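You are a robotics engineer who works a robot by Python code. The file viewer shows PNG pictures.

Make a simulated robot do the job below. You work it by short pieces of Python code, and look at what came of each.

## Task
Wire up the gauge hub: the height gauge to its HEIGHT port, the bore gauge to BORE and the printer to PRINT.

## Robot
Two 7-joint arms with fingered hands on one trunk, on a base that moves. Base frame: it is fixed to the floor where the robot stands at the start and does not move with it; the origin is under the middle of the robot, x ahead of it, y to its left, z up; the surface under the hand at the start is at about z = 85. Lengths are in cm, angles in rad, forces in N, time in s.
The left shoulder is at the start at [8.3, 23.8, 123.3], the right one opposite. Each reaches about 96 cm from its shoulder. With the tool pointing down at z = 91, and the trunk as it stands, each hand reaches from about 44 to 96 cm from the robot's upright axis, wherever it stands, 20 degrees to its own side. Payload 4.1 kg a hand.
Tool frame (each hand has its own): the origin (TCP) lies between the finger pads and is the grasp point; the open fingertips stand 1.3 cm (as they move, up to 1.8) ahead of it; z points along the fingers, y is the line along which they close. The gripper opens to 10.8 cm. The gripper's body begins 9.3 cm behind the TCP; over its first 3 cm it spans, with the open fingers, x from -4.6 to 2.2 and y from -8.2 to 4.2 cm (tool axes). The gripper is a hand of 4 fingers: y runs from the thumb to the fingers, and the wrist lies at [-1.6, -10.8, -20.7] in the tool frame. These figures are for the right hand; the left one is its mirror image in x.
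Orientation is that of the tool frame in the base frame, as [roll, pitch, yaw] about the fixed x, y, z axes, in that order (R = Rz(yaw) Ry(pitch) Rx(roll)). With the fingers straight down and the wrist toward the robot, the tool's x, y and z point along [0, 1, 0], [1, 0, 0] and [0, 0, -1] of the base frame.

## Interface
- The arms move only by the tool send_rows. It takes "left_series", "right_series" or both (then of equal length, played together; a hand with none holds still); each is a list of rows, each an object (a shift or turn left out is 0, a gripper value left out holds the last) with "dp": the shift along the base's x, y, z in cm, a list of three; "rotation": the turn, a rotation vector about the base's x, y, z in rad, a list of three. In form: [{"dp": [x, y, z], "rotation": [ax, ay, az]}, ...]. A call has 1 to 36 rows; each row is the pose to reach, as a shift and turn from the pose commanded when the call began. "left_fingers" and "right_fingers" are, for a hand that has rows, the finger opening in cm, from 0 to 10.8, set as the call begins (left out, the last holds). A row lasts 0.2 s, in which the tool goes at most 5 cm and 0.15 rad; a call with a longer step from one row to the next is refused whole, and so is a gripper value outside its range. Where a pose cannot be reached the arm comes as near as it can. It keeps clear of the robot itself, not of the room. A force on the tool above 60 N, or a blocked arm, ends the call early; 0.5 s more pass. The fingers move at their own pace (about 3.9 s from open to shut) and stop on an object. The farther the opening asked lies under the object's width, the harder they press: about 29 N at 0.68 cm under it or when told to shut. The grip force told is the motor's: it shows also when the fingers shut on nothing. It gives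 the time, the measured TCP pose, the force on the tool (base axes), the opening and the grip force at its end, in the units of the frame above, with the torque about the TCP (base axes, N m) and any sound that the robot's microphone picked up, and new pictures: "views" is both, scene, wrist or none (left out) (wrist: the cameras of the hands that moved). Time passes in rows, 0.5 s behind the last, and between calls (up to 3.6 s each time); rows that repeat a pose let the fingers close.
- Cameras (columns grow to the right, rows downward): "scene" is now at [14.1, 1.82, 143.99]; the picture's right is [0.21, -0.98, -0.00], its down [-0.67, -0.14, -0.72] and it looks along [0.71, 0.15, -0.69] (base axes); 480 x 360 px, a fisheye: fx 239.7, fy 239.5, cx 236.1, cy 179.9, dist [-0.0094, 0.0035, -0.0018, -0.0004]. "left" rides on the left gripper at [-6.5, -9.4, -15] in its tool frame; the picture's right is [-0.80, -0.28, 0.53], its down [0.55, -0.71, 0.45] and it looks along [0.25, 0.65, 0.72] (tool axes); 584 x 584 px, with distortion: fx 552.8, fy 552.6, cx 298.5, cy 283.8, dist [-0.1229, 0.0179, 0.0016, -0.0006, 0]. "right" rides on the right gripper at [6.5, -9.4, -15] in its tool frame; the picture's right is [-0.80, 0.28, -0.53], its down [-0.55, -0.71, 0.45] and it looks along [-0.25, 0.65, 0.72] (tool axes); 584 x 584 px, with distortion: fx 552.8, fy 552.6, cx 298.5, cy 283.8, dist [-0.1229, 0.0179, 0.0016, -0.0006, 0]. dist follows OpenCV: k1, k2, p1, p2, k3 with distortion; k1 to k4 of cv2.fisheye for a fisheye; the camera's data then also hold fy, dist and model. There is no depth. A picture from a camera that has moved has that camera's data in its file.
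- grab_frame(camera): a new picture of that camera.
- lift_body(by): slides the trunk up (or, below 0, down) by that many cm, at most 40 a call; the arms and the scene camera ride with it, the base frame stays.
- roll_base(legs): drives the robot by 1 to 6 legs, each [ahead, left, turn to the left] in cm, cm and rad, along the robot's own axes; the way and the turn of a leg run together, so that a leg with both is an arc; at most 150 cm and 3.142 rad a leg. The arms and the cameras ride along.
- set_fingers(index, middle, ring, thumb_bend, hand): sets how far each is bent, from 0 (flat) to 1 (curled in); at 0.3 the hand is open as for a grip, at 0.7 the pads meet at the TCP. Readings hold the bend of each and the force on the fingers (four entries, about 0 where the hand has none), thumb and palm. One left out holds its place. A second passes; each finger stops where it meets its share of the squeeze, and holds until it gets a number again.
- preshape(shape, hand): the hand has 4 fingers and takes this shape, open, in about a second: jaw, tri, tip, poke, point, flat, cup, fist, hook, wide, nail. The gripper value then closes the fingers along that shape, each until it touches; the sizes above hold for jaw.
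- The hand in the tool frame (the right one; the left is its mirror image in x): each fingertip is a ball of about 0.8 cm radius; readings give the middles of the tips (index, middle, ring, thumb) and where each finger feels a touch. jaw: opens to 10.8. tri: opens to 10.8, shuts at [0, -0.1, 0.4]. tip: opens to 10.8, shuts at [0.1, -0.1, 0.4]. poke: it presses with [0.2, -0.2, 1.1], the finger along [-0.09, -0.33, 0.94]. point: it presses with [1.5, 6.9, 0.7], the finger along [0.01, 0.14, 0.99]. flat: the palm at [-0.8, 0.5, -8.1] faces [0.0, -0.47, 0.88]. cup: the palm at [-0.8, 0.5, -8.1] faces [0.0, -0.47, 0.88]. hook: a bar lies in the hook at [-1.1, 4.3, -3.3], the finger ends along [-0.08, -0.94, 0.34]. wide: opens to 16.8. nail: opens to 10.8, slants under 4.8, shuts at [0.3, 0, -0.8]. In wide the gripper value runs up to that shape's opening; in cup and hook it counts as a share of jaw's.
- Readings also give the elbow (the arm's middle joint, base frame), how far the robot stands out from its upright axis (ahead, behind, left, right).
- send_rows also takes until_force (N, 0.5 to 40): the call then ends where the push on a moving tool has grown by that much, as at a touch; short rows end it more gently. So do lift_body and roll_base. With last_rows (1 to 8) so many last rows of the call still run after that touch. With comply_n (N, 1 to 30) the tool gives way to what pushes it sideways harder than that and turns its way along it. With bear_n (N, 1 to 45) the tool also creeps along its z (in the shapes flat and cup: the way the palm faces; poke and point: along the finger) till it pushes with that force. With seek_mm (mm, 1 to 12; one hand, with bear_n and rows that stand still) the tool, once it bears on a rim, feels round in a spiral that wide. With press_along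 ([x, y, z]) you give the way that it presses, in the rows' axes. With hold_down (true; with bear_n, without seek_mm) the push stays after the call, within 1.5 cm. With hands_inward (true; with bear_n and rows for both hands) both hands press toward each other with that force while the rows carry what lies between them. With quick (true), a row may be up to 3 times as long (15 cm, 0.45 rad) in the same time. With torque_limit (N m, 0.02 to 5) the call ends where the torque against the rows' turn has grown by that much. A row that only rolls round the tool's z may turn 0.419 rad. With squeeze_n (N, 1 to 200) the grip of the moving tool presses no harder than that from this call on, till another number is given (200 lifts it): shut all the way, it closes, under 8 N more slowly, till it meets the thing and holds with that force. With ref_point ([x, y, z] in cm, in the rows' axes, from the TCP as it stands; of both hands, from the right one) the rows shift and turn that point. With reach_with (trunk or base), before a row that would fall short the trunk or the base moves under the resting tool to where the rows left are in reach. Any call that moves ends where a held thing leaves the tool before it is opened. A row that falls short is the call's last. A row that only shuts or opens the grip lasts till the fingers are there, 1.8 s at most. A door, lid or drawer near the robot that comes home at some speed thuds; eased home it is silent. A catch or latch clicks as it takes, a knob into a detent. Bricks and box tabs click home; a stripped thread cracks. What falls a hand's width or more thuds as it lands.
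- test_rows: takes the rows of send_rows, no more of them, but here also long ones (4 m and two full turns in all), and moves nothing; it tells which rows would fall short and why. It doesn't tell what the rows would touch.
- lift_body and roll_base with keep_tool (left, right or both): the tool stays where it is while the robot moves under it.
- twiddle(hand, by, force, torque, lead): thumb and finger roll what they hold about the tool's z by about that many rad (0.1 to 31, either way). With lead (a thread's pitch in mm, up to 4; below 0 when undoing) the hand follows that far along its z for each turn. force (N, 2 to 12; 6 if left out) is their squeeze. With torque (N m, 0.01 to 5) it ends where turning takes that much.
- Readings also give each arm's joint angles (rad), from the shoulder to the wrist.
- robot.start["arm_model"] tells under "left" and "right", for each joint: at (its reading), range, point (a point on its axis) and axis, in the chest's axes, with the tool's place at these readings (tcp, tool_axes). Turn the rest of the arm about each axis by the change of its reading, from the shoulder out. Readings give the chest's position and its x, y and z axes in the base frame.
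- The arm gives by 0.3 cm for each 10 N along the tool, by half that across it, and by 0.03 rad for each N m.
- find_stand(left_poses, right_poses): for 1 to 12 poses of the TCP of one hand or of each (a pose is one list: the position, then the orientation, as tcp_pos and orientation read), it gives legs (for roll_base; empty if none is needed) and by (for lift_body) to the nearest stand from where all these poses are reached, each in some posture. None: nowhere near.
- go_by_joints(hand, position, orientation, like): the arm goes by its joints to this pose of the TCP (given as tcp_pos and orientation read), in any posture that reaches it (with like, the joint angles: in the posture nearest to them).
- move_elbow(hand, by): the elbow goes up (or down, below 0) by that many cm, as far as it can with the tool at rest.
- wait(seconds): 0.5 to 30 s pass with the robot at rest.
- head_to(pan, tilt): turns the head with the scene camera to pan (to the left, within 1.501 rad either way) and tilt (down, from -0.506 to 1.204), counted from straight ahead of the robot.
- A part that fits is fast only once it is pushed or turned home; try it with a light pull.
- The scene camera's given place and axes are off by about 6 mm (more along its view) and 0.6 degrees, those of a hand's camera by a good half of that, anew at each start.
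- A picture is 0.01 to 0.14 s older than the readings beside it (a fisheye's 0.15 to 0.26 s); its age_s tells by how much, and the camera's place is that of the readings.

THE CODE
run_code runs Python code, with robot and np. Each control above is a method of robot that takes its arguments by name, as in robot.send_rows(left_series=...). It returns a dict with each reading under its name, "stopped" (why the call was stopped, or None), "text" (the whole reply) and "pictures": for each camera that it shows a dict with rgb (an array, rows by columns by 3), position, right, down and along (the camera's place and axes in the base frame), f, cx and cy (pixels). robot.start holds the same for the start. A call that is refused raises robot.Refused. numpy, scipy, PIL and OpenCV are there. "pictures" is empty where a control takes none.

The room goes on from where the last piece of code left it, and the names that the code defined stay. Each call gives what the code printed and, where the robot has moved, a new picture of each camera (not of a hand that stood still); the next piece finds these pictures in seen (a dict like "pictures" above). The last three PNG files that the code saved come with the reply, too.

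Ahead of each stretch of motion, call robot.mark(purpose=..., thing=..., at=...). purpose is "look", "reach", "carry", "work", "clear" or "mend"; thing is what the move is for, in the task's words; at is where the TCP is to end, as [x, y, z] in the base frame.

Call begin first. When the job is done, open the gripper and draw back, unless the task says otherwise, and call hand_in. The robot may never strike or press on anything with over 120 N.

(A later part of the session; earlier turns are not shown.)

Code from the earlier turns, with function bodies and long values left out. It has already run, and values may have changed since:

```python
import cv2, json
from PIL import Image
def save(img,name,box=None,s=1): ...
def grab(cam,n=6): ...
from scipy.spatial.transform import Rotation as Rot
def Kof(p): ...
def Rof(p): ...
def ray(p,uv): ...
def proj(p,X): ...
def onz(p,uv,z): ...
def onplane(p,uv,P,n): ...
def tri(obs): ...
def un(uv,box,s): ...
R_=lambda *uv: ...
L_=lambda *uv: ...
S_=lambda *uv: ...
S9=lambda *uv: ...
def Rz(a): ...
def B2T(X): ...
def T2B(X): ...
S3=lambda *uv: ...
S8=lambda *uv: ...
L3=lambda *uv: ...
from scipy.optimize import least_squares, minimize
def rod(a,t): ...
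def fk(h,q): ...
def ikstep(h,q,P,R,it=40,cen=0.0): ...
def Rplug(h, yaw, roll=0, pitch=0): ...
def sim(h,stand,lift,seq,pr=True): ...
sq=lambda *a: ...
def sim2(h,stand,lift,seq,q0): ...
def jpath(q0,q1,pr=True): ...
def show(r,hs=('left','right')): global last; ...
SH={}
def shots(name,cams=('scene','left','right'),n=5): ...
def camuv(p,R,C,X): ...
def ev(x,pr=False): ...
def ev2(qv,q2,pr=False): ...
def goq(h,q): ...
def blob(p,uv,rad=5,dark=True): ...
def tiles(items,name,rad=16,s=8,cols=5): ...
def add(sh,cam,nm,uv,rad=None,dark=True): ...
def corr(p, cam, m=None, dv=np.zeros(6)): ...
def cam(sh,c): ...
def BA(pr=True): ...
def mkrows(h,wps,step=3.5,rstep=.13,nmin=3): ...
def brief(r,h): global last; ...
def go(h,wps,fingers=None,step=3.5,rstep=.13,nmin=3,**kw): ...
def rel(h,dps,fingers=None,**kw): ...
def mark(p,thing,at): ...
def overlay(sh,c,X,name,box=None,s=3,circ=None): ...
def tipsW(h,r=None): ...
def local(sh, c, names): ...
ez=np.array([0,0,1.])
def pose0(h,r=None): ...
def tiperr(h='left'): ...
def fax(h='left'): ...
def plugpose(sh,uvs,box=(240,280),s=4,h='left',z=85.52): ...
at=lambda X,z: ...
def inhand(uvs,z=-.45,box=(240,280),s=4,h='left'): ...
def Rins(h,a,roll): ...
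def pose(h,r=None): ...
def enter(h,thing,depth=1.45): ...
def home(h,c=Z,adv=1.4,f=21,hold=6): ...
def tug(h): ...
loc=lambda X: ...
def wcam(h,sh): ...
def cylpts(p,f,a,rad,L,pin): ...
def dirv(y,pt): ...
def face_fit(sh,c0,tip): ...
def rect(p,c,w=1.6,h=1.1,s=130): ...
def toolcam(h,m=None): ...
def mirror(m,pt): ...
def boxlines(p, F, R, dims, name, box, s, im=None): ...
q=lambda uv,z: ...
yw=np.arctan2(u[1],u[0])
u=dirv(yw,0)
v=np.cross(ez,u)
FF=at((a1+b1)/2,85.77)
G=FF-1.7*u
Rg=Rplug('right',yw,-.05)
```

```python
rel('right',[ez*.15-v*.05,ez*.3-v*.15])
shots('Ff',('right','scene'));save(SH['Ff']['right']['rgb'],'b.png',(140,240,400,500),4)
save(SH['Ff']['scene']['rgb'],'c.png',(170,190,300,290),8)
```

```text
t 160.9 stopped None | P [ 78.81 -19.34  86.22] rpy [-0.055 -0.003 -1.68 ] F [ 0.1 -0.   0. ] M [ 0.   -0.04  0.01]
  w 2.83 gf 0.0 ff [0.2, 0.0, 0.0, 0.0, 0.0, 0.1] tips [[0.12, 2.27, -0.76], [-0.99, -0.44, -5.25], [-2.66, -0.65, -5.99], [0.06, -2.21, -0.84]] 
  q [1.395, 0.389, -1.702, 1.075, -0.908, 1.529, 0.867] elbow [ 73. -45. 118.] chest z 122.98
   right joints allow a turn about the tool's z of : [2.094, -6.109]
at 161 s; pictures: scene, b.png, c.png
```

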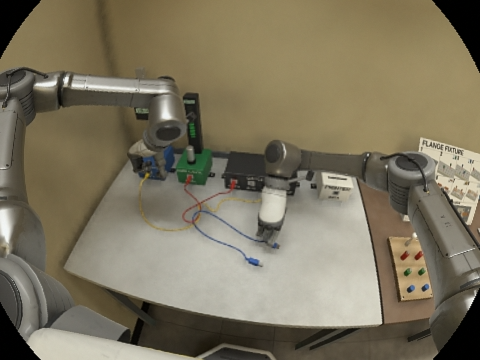

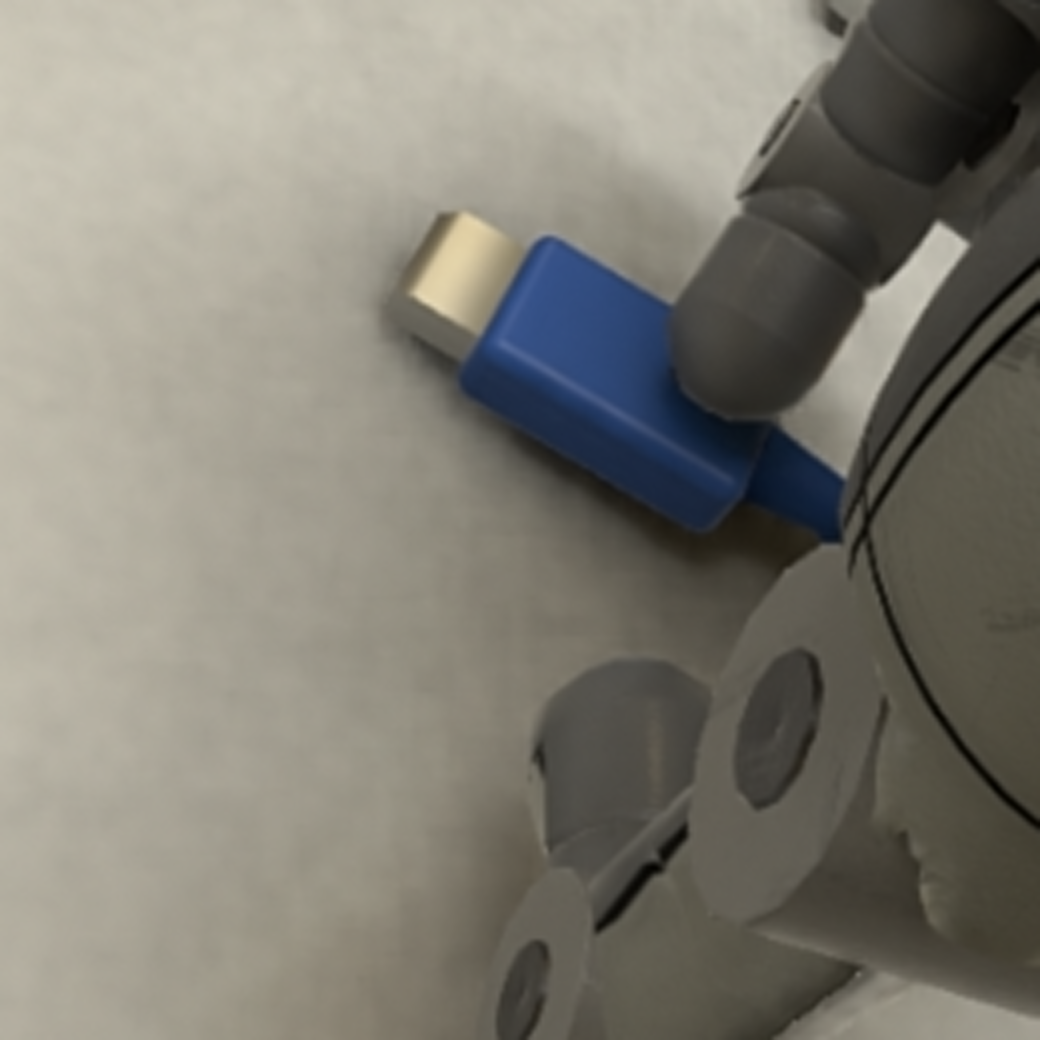

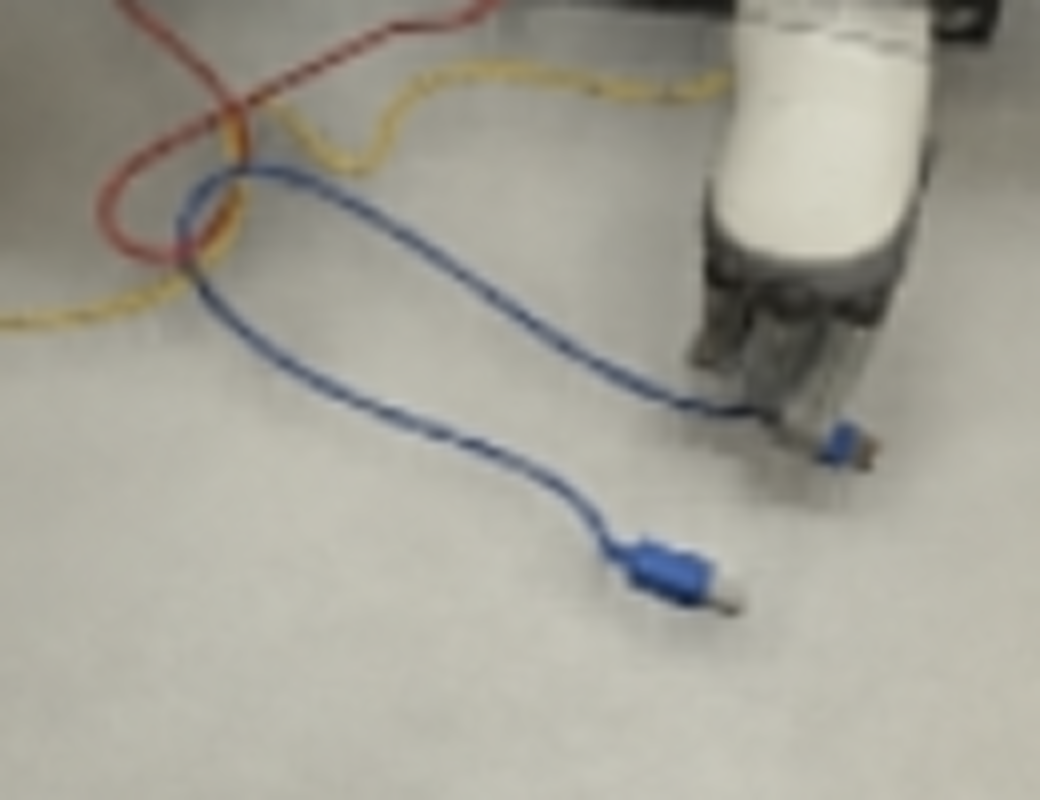

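```python
from scipy.spatial import ConvexHull
SPH=np.array([[np.cos(a)*np.cos(b),np.sin(a)*np.cos(b),np.sin(b)] for a in np.linspace(0,np.pi/2,5) for b in np.linspace(0,np.pi/2,5)])
SG=np.array([[x,y,z] for x in(-1,1) for y in(-1,1) for z in(-1,1)])
def rbox(dm,r=.13): return np.vstack([(np.array(dm[:3])/2-r+r*SPH)*s for s in SG])-[dm[0]/2,0,0]
def sdist(U,pts):
    E=ConvexHull(U).equations;return (pts@E[:,:2].T+E[:,2]).max(1)
def bluecontour(p,box,s=4):
    im=cv2.resize(p['rgb'][box[1]:box[3],box[0]:box[2]].astype(np.float32),None,fx=s,fy=s,interpolation=cv2.INTER_CUBIC)
    dB=im[...,2]-im[...,0];k=np.ones((17,17),np.uint8);m=(dB>(cv2.dilate(dB,k)+cv2.erode(dB,k))/2)&(dB>2)|(cv2.erode(dB,k)>8)
    cs,_=cv2.findContours(m.astype(np.uint8),cv2.RETR_EXTERNAL,cv2.CHAIN_APPROX_NONE)
    return np.vstack([c[::3,0] for c in cs if len(c)>60]).astype(float)
def fitbox(p,x0,dm,box,s,ok,lines=(),pts=(),prior=None,name='a.png',free=False):
    C=bluecontour(p,box,s);C=C[[ok(*c) for c in C]];Cu=(C+.5)/s-.5+box[:2]
    def f(x):
        D=list(x[6:9])+list(dm[3:]) if free else dm
        R=Rot.from_euler('xyz',x[3:6]).as_matrix();W_=lambda X:proj(p,np.array(X)@R.T+x[:3]);r=[sdist(W_(rbox(D)),Cu)]
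        for (y,z,sh),uvs in lines:
            w,h=(D[4]/2,D[5]/2) if sh else (D[1]/2-.04,D[2]/2-.04)
            A,B=W_([[0,y*w,z*h],[.6 if sh else -2,y*w,z*h]]);n=np.array([A[1]-B[1],B[0]-A[0]]);n/=np.linalg.norm(n)
            r.append([2.5*(np.array(un(uv,box,s))-A)@n for uv in uvs])
        for X,uv in pts:r.append(2*(W_([X])[0]-un(uv,box,s)))
        if prior:r.append(prior(x,R,D))
        return np.concatenate(r)
    r=least_squares(f,np.r_[x0,dm[:3]] if free else x0,loss='soft_l1',f_scale=.5);x=r.x;R=Rot.from_euler('xyz',x[3:6]).as_matrix();D=list(x[6:9])+list(dm[3:]) if free else dm
    im=boxlines(p,x[:3],R,D,name,box,s)
    for c in C:im[int(c[1]),int(c[0])]=(0,255,0)
    Image.fromarray(im).save(name);print(x.round(3),'rms',np.sqrt((r.fun**2).mean()).round(2),'lowest',(rbox(D)@R.T+x[:3])[:,2].min().round(2));return x
DF=[2.8,1.6,.8,.92,1.2,.48];BX=(140,240,400,500)
ontable=lambda x,R,D:[((rbox(D,.02)@R.T+x[:3])[:,2].min()-84.97)*20]
xe=fitbox(wcam('right','Fe'),[77,-21,85.4,0,0,-1.7],DF,BX,4,lambda x,y:(x<660 and y>200) or (x<735 and y>480),lines=[((1,1,0),[(520,333),(705,468)]),((1,1,1),[(425,278),(478,314)]),((1,-1,1),[(415,308),(460,340)]),((-1,1,1),[(480,192),(528,226)])],prior=ontable,free=True)
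xf=fitbox(wcam('right','Ff'),xe[:6],DF,BX,4,lambda x,y:(x<660 and y>200) or (x<742 and y>495),lines=[((1,1,0),[(515,358),(705,472)]),((1,1,1),[(420,300),(475,334)]),((1,-1,1),[(410,332),(458,362)]),((-1,1,1),[(478,217),(522,245)])],prior=ontable,name='b.png',free=True)
print(tipsW('right'))
```

```text
[ 76.473 -20.987  85.445  -0.061   0.131  -1.817   2.73    1.579   0.878] rms 0.51 lowest 84.99
[ 76.395 -21.049  85.446  -0.028   0.167  -1.789   2.74    1.564   0.921] rms 0.21 lowest 84.99
[[ 76.582 -19.219  87.107]
 [ 79.638 -18.424  91.439]
 [ 80.068 -16.789  92.161]
 [ 81.039 -19.648  86.942]]
at 161 s; pictures: a.png, b.png
```

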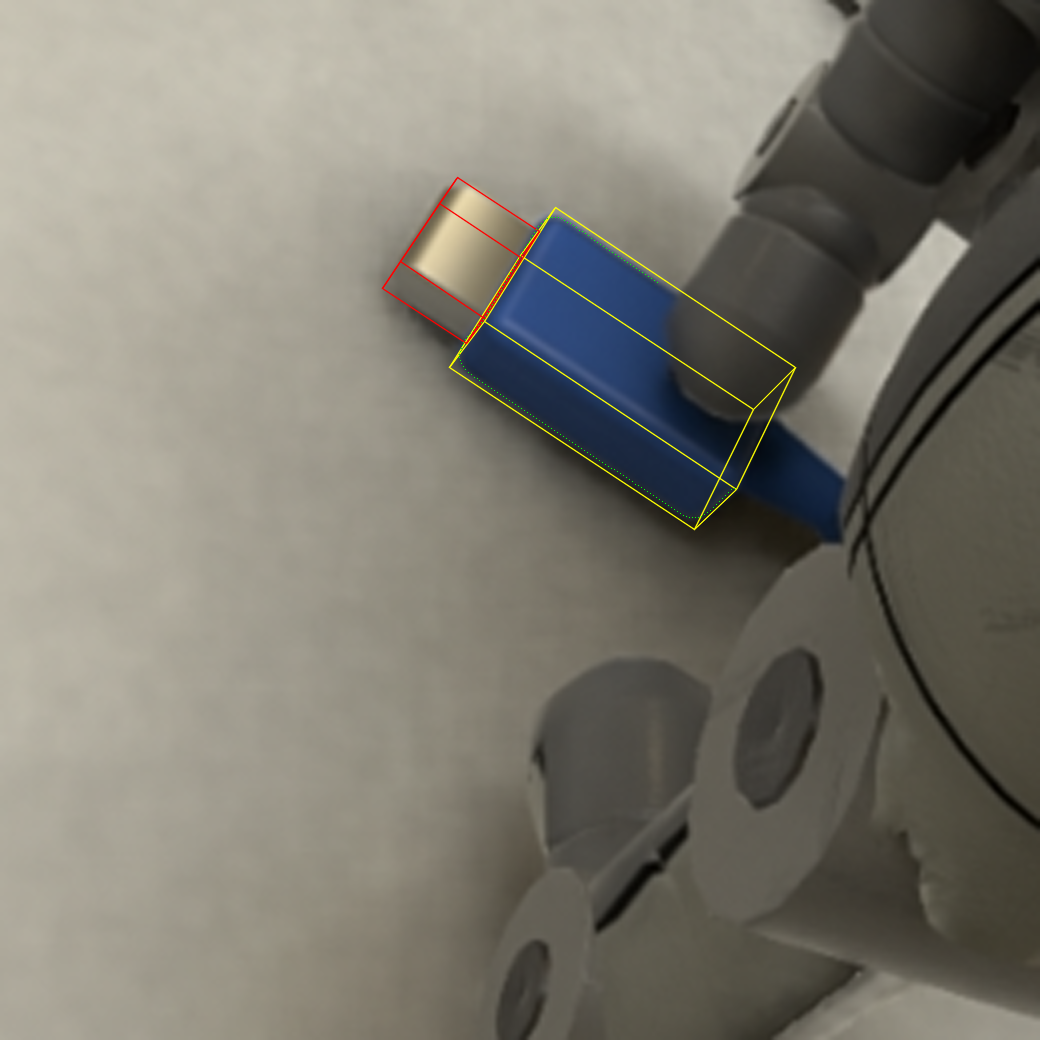

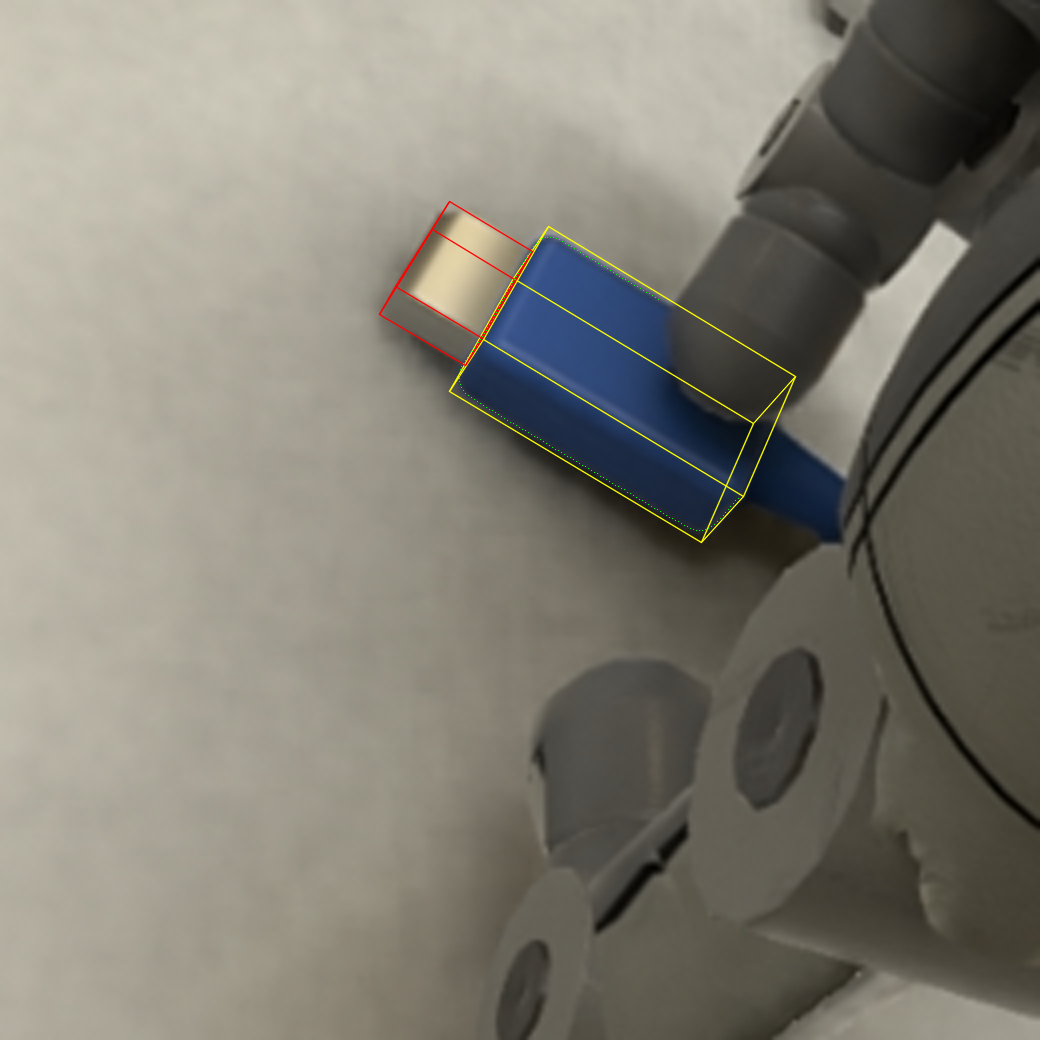

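```python
mark('reach','printer cable hub plug',[76.8,-19.2,85.2])
rel('right',[ez*.15-v*.1,ez*.3-v*.25])
shots('Fg',('right','scene'));save(SH['Fg']['right']['rgb'],'b.png',(140,240,400,500),4)
```

```text
t 161.8 stopped None | P [ 78.64 -19.34  86.57] rpy [-0.051 -0.002 -1.682] F [1.  0.5 1.4] M [ 0.03  0.   -0.02]
  w 2.97 gf 0.0 ff [0.0, 0.1, 0.0, 0.0, 0.0, 0.1] tips [[0.05, 2.22, -0.77], [-0.99, -0.44, -5.25], [-2.66, -0.65, -5.99], [0.06, -2.21, -0.84]] 
  q [1.398, 0.396, -1.7, 1.094, -0.906, 1.525, 0.88] elbow [ 73. -45. 118.] chest z 122.98
   right joints allow a turn about the tool's z of : [2.094, -6.109]
at 162 s; pictures: scene, right, b.png
```

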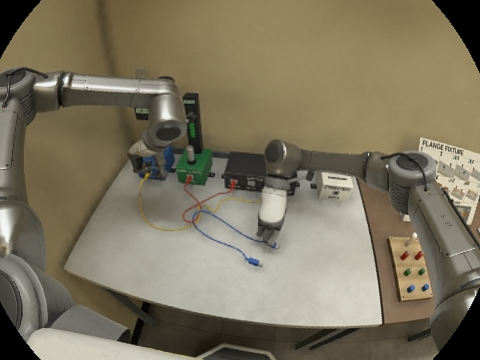

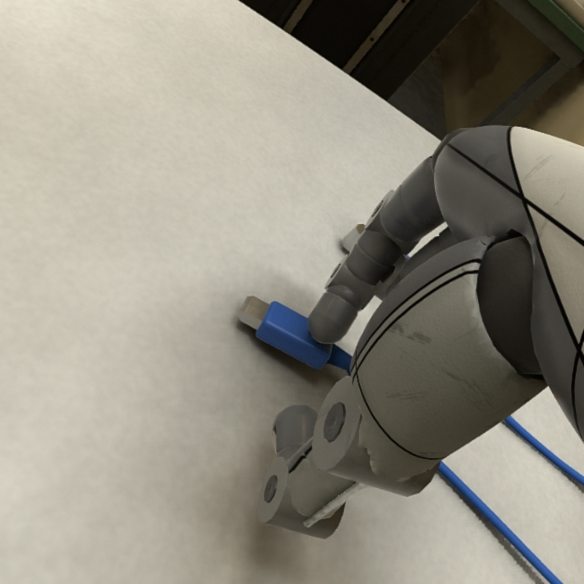

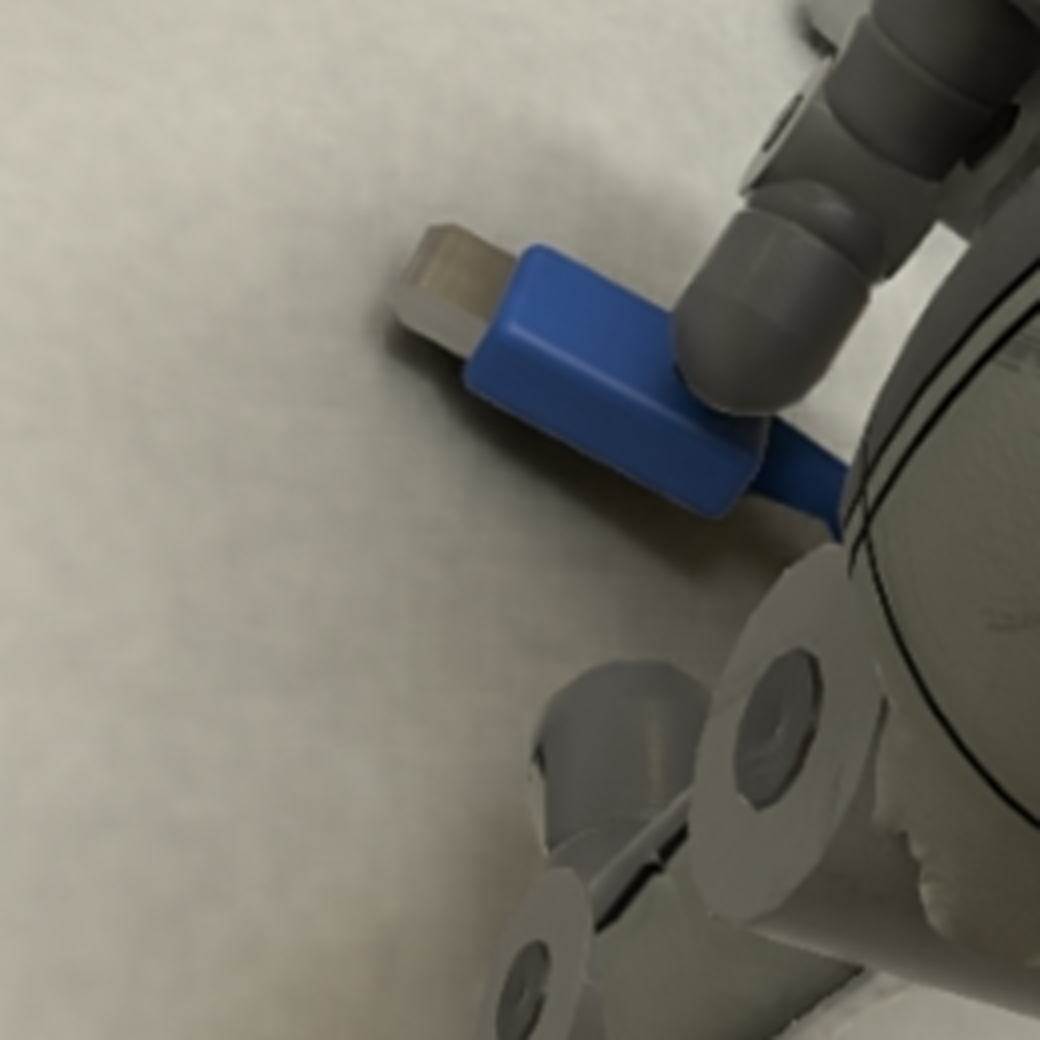

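```python
yw=-1.79;u=dirv(yw,0);v=np.cross(ez,u);C0=at(xf[:3]-1.7*u,0)
IN=lambda w:np.array([.15,.49+w/2,.15]);TN=lambda w:np.array([.15,-(.32+w/2),.04])
def put(pt,vv,z,roll,pitch=.1):
    R=Rplug('right',yw,roll,pitch);return (C0+v*vv+ez*z-R@pt,R)
def rows(h,poses,fingers=None,**kw):
    P,R=pose(h);rr=[{'dp':T2B(p-P).tolist(),'rotation':T2B(Rot.from_matrix(r@R.T).as_rotvec()).tolist()} for p,r in poses]
    if fingers is not None:kw[h+'_fingers']=fingers
    brief(robot.send_rows(**{h+'_series':rr},**kw),h)
mark('work','printer cable hub plug, held flat for the grip',at(C0,86.1))
go('right',[put(IN(2.9),.05,86.12,0.02)],nmin=2)
rows('right',[put(IN(w),vv,86.12,.05) for w,vv in zip([2.35,1.8,1.25,.7,.15,.15],[0,-.05,-.1,-.2,-.3,-.4])],fingers=.15)
shots('Fh',('right','scene'));save(SH['Fh']['right']['rgb'],'b.png',BX,4)
```

```text
t 162.9 stopped None | P [ 78.79 -19.69  86.26] rpy [ 0.021  0.096 -1.794] F [ 0.   0.5 -0.1] M [-0.01  0.01  0.01]
  w 2.98 gf 0.1 ff [0.2, 0.0, 0.1, 0.0, 0.1, 0.1] tips [[0.05, 2.22, -0.77], [-0.99, -0.44, -5.25], [-2.66, -0.65, -5.99], [0.06, -2.21, -0.84]] 
  q [1.365, 0.504, -1.656, 1.239, -0.939, 1.349, 0.949] elbow [ 72. -49. 118.] chest z 122.98
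   right joints allow a turn about the tool's z of : [4.014, -6.283]
t 164.6 stopped None | P [ 76.83 -19.29  86.25] rpy [ 0.049  0.109 -1.79 ] F [-0.4  0.1  0.5] M [0.   0.02 0.  ]
  w 0.0 gf 19.1 ff [0.0, 0.0, 0.0, 0.0, 0.1, 0.0] tips [[0.36, 0.51, -0.89], [-0.83, -0.41, -5.24], [-2.7, -0.69, -6.12], [0.3, -0.47, -1.04]] 
  q [1.365, 0.531, -1.658, 1.346, -0.977, 1.279, 1.011] elbow [ 72. -51. 119.] chest z 122.98
   right joints allow a turn about the tool's z of : [4.014, -6.283]
at 165 s; pictures: scene, right, b.png
```

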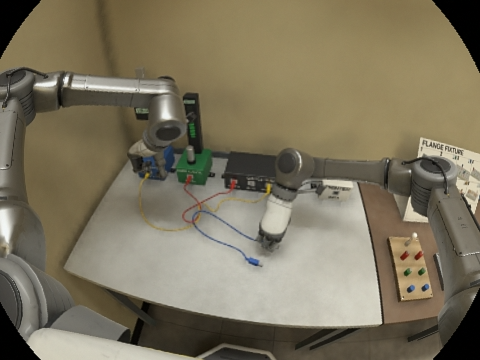

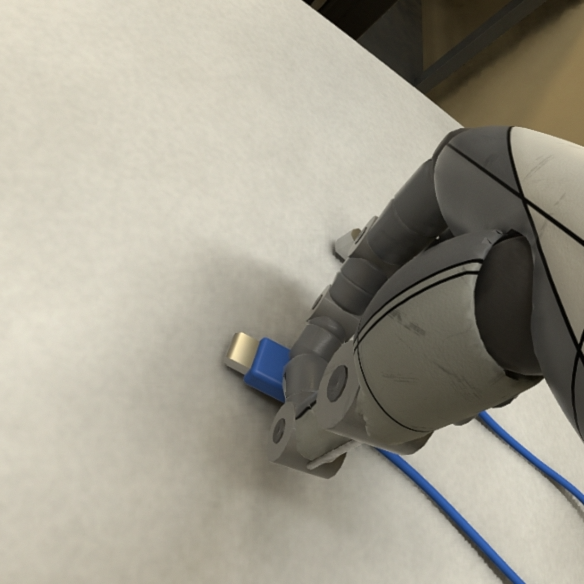

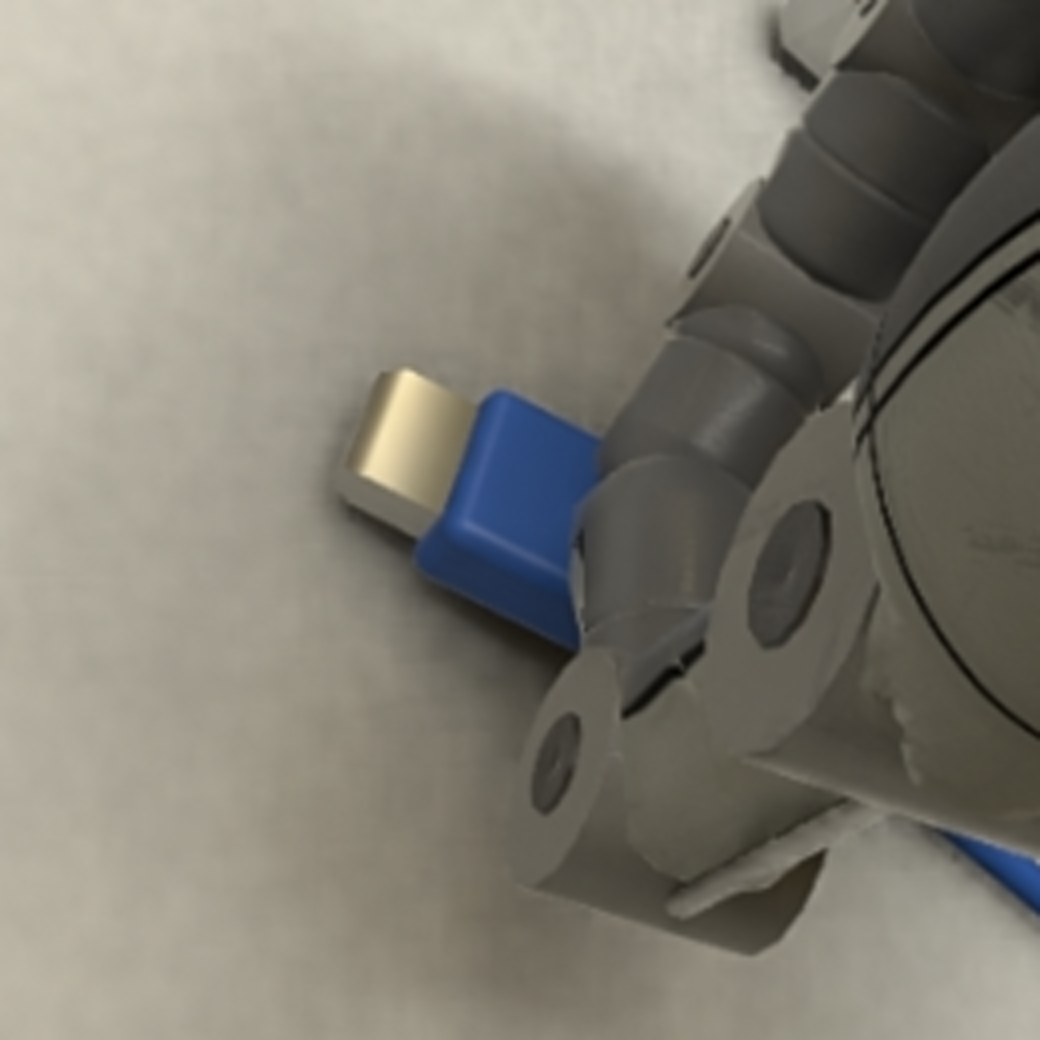

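```python
DF=[2.75,1.58,.86,.9,1.2,.48]
xh=fitbox(wcam('right','Fh'),xf[:6],DF,BX,4,lambda x,y:x<570,lines=[((1,1,0),[(475,535),(560,580)]),((1,1,1),[(368,479),(435,512)]),((1,-1,1),[(355,508),(412,538)]),((-1,1,1),[(420,372),(472,402)])],prior=ontable)
P,R=pose('right');Rp=Rot.from_euler('xyz',xh[3:6]).as_matrix()
print((xh[:3]-P)@R,Rp[:,0]@R,[(xh[:3]+Rp@[-1.5,y,.43]-P)@R for y in(-.8,.8)])
```

```text
[ 76.512 -21.151  85.787   0.11    0.352  -1.833] rms 4.62 lowest 85.35
[ 1.92  -0.083  0.256] [0.97  0.052 0.238] [array([ 0.511,  0.67 , -0.467]), array([ 0.621, -0.923, -0.568])]
at 165 s; pictures: a.png
```

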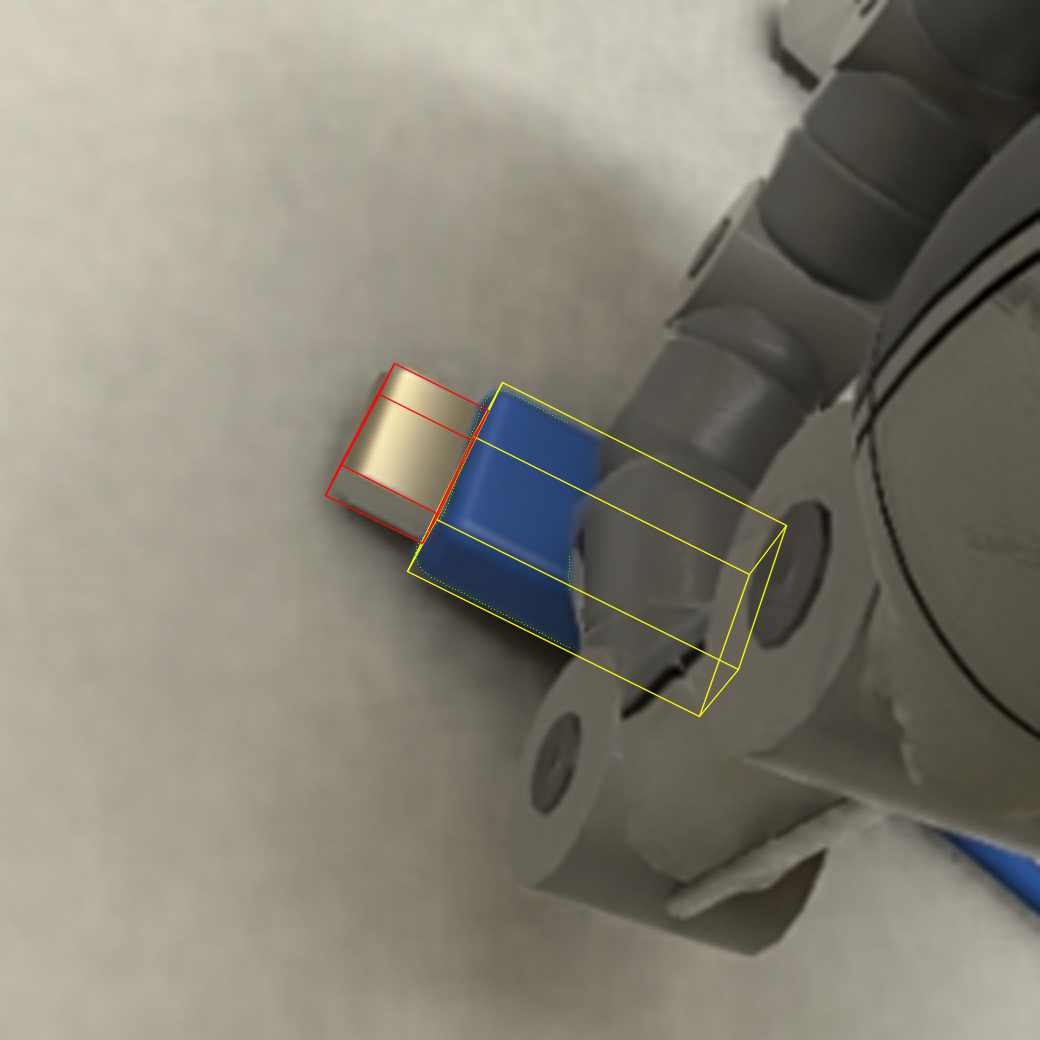

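```python
xh=fitbox(wcam('right','Fh'),xf[:6],DF,BX,4,lambda x,y:x<560,lines=[((1,1,0),[(475,535),(560,580)]),((1,1,1),[(368,479),(435,512)]),((1,-1,1),[(355,508),(412,538)]),((-1,1,1),[(420,372),(472,402)])],prior=ontable)
P,R=pose('right');Rp=Rot.from_euler('xyz',xh[3:6]).as_matrix()
print((xh[:3]-P)@R,Rp[:,0]@R,[(xh[:3]+Rp@[-1.5,y,.43]-P)@R for y in(-.8,.8)],xh[:3]+Rp@[-1.5,0,.43])
```

```text
[ 76.532 -21.17   85.827   0.114   0.344  -1.834] rms 0.99 lowest 85.39
[ 1.93  -0.108  0.216] [0.972 0.053 0.231] [array([ 0.514,  0.644, -0.493]), array([ 0.626, -0.948, -0.601])] [ 76.814 -19.933  86.735]
at 165 s; pictures: a.png
```

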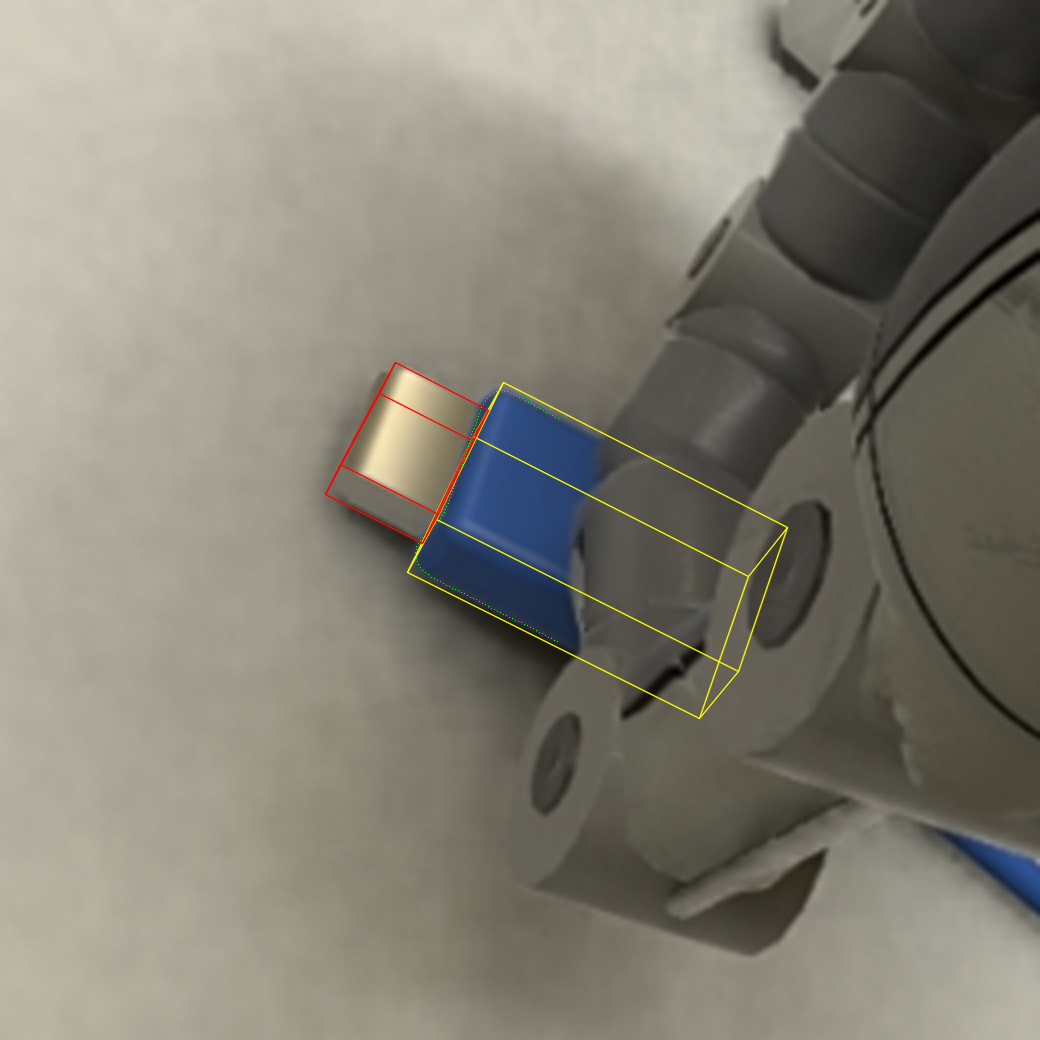

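```python
def fitbox(p,x0,dm,box,s,ok,lines=(),root=None,prior=None,name='a.png',free=False):
    C=bluecontour(p,box,s);C=C[[ok(*c) for c in C]];isr=np.zeros(len(C),bool)
    if root:
        A,B=np.array(root,float);L=np.linalg.norm(B-A);e=(B-A)/L;k=(C-A)@e;dd=np.abs((C-A)@[-e[1],e[0]])
        keep=~((dd<14)&(k>-10)&(k<L+32))|((k>8)&(k<L-8));isr=((dd<14)&(k>8)&(k<L-8))[keep];C=C[keep]
    Cu=(C+.5)/s-.5+box[:2]
    def ld(A,B,U):n=np.array([A[1]-B[1],B[0]-A[0]]);return (U-A)@n/np.linalg.norm(n)
    def f(x):
        D=list(x[6:9])+[dm[3]]+list(x[9:11]) if free else dm
        R=Rot.from_euler('xyz',x[3:6]).as_matrix();W_=lambda X:proj(p,np.array(X)@R.T+x[:3]);r=[.4*sdist(W_(rbox(D)),Cu[~isr])]
        r.append(.4*ld(*W_([[0,-.5,D[5]/2],[0,.5,D[5]/2]]),Cu[isr]))
        for (y,z,sh),uvs in lines:
            w,h=(D[4]/2,D[5]/2) if sh else (D[1]/2-.04,D[2]/2-.04)
            r.append((1 if sh else .4)*ld(*W_([[0,y*w,z*h],[.6 if sh else -2,y*w,z*h]]),np.array([un(uv,box,s) for uv in uvs])))
        if prior:r.append(prior(x,R,D))
        return np.concatenate(r)
    r=least_squares(f,np.r_[x0,dm[:3],dm[4:]] if free else x0);x=r.x;R=Rot.from_euler('xyz',x[3:6]).as_matrix();D=list(x[6:9])+[dm[3]]+list(x[9:11]) if free else dm
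    im=boxlines(p,x[:3],R,D,name,box,s)
    for c,k in zip(C,isr):im[int(c[1]),int(c[0])]=(255,0,255) if k else (0,255,0)
    Image.fromarray(im).save(name);print(x.round(3),'rms',np.sqrt((r.fun**2).mean()).round(2),'sd',np.sqrt(np.diag(np.linalg.pinv(r.jac.T@r.jac))).round(2)*.4);return x
xh=fitbox(wcam('right','Fh'),xf[:6],DF,BX,4,lambda x,y:x<560,root=[(478,405),(442,515)],lines=[((1,1,0),[(475,540),(560,585)]),((1,1,1),[(368,479),(435,512)]),((1,-1,1),[(355,508),(412,538)]),((-1,1,1),[(420,372),(472,402)])],prior=lambda x,R,D:ontable(x,R,D)+[(x[4]-.15)*8])
P,R=pose('right');Rp=Rot.from_euler('xyz',xh[3:6]).as_matrix()
print((xh[:3]-P)@R,Rp[:,0]@R,[(xh[:3]+Rp@[-1.5,y,.43]-P)@R for y in(-.8,.8)],xh[:3]+Rp@[-1.5,0,.43])
```

```text
[ 76.347 -21.024  85.47    0.087   0.165  -1.755] rms 0.16 sd [0.012 0.016 0.024 0.016 0.024 0.012]
[1.868 0.121 0.571] [ 0.998 -0.032  0.058] [array([0.42 , 0.982, 0.083]), array([ 0.373, -0.616,  0.028])] [ 76.568 -19.632  86.14 ]
at 165 s; pictures: a.png
```

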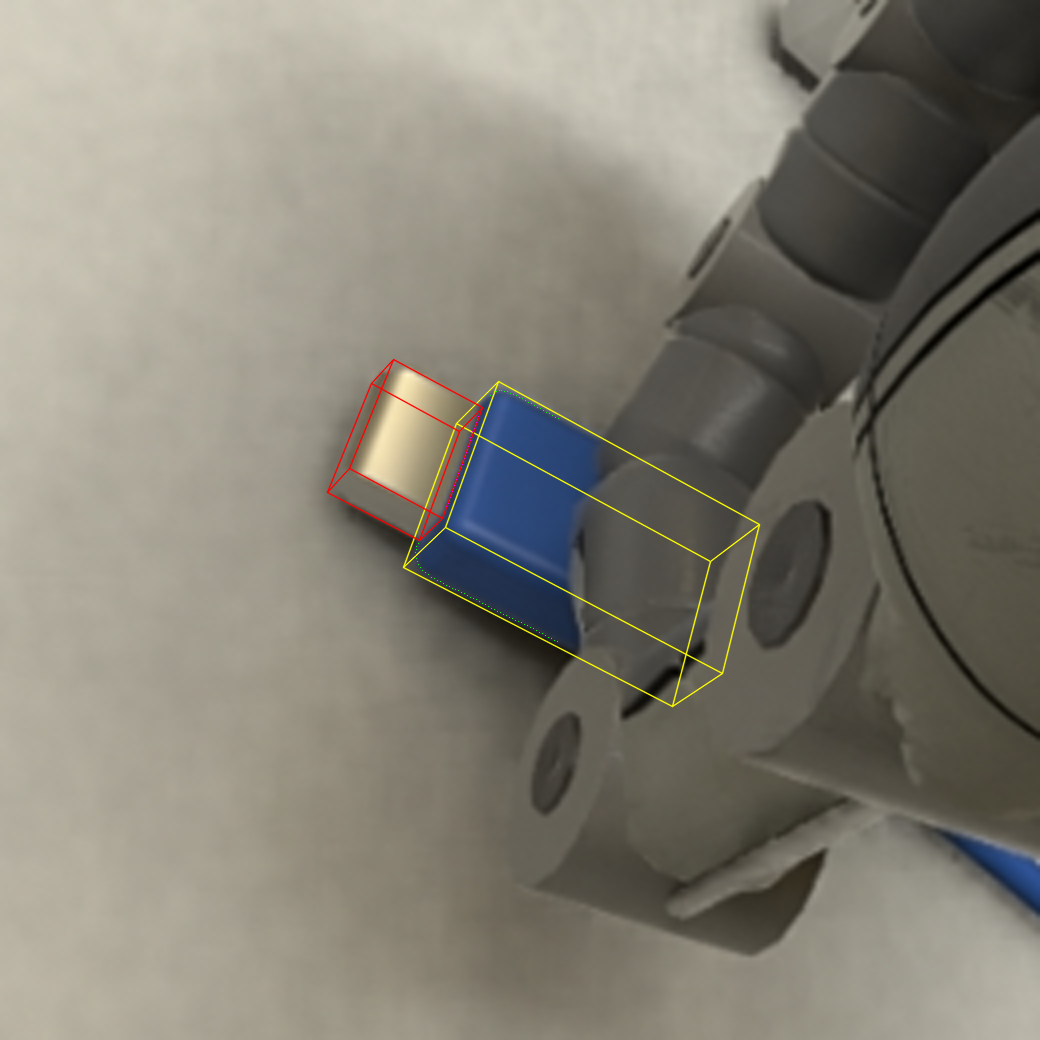

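```python
yw=-1.765;u=dirv(yw,0);v=np.cross(ez,u);C0=at(xh[:3]-1.6*u,0)
IN=lambda w:np.array([.25,.49+w/2,.15]);TN=lambda w:np.array([.25,-(.32+w/2),.04])
rows('right',[put(TN(w),vv,86.13,ro,.12) for w,vv,ro in zip([-.1,.45,1.0,1.4,1.4,1.4,1.4],[.3,.38,.42,.45,.45,.45,.45],[-.08,-.14,-.1,0,.13,.26,.39])],fingers=1.4)
shots('Fi',('right','scene'));save(SH['Fi']['right']['rgb'],'b.png',BX,4)
```

```text
t 166.7 stopped None | P [ 76.3  -19.    85.82] rpy [ 0.393  0.115 -1.76 ] F [-0.9  0.2  0.7] M [-0.01 -0.02  0.  ]
  w 1.7 gf 0.0 ff [0.0, 0.0, 0.0, 0.1, 0.0, 0.0] tips [[0.26, 1.74, -0.78], [-0.96, -0.41, -5.08], [-2.6, -0.61, -6.0], [0.11, -1.64, -0.87]] 
  q [1.48, 0.56, -1.742, 1.607, -1.295, 1.012, 1.325] elbow [ 73. -50. 123.] chest z 122.94
   right joints allow a turn about the tool's z of : [1.047, -2.443]
at 167 s; pictures: scene, right, b.png
```

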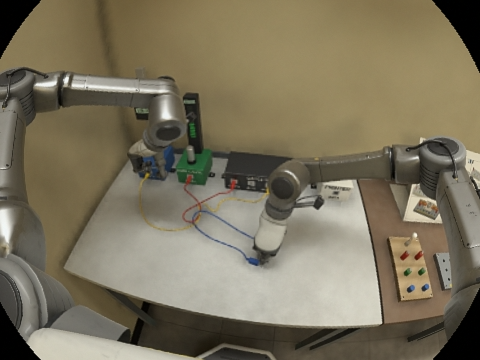

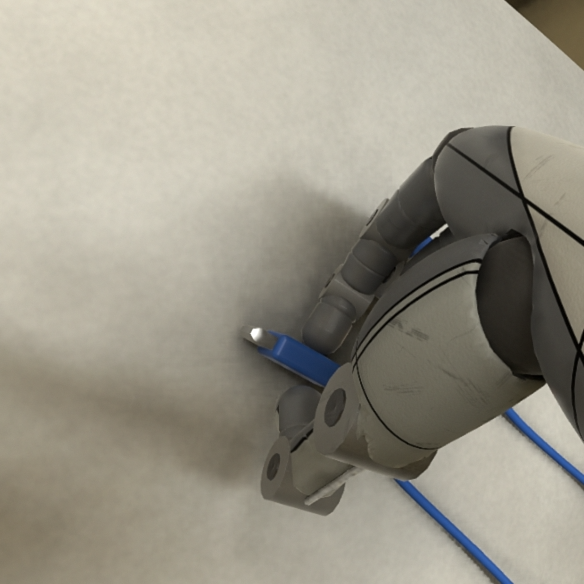

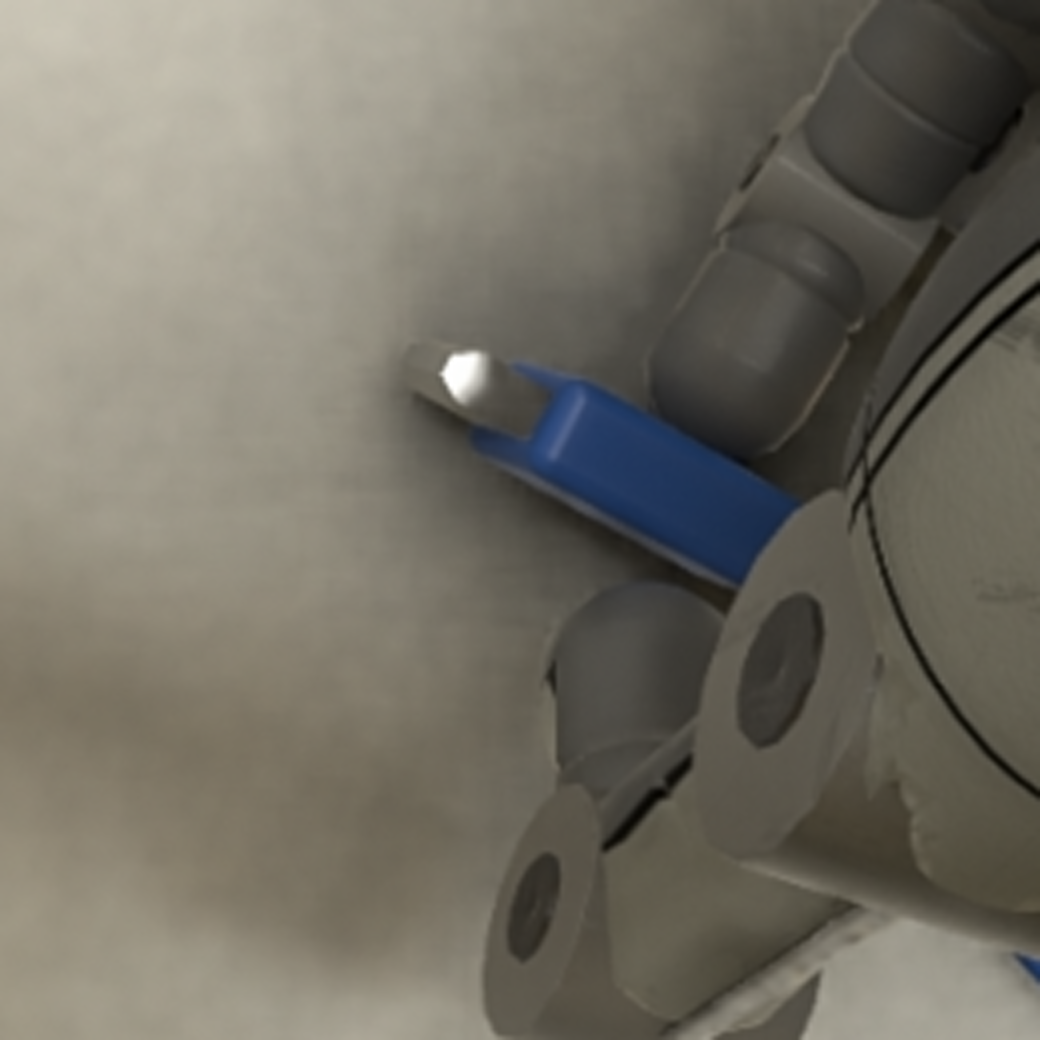

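```python
DFe=[DF[0],DF[2],DF[1],DF[3],DF[5],DF[4]]
xi=fitbox(wcam('right','Fi'),[76,-21,85.77,0,0,-1.76],DFe,BX,4,lambda x,y:(x<725 and y>440 and y>x*.5+200) or (585<x<780 and y<x*.55+75),lines=[((1,1,0),[(560,472),(740,572)])],
  prior=lambda x,R,D:ontable(x,R,D)+[x[4]*20,x[3]*10]+list(proj(wcam('right','Fi'),x[:3]+R@[0,0,.79])[0]-un((556,420),BX,4)))
P,R=pose('right');yw=xi[5];u=dirv(yw,0);v=np.cross(ez,u)
print([( (t-xi[:3])@u,(t-xi[:3])@v,t[2]-84.97) for t in tipsW('right')[[0,3]]])
save(SH['Fi']['scene']['rgb'],'c.png',(230,210,310,280),12)
```

```text
[ 75.741 -20.368  85.873   0.284   0.275  -2.22 ] rms 4.43 sd [0.012 0.016 0.02  0.028 0.012 0.012]
[(np.float64(-0.3445881217413997), np.float64(-1.9681887976301617), np.float64(0.8751315903775492)), (np.float64(-1.707235501798216), np.float64(0.8033804581644386), np.float64(2.2595433708671635))]
at 167 s; pictures: a.png, c.png
```

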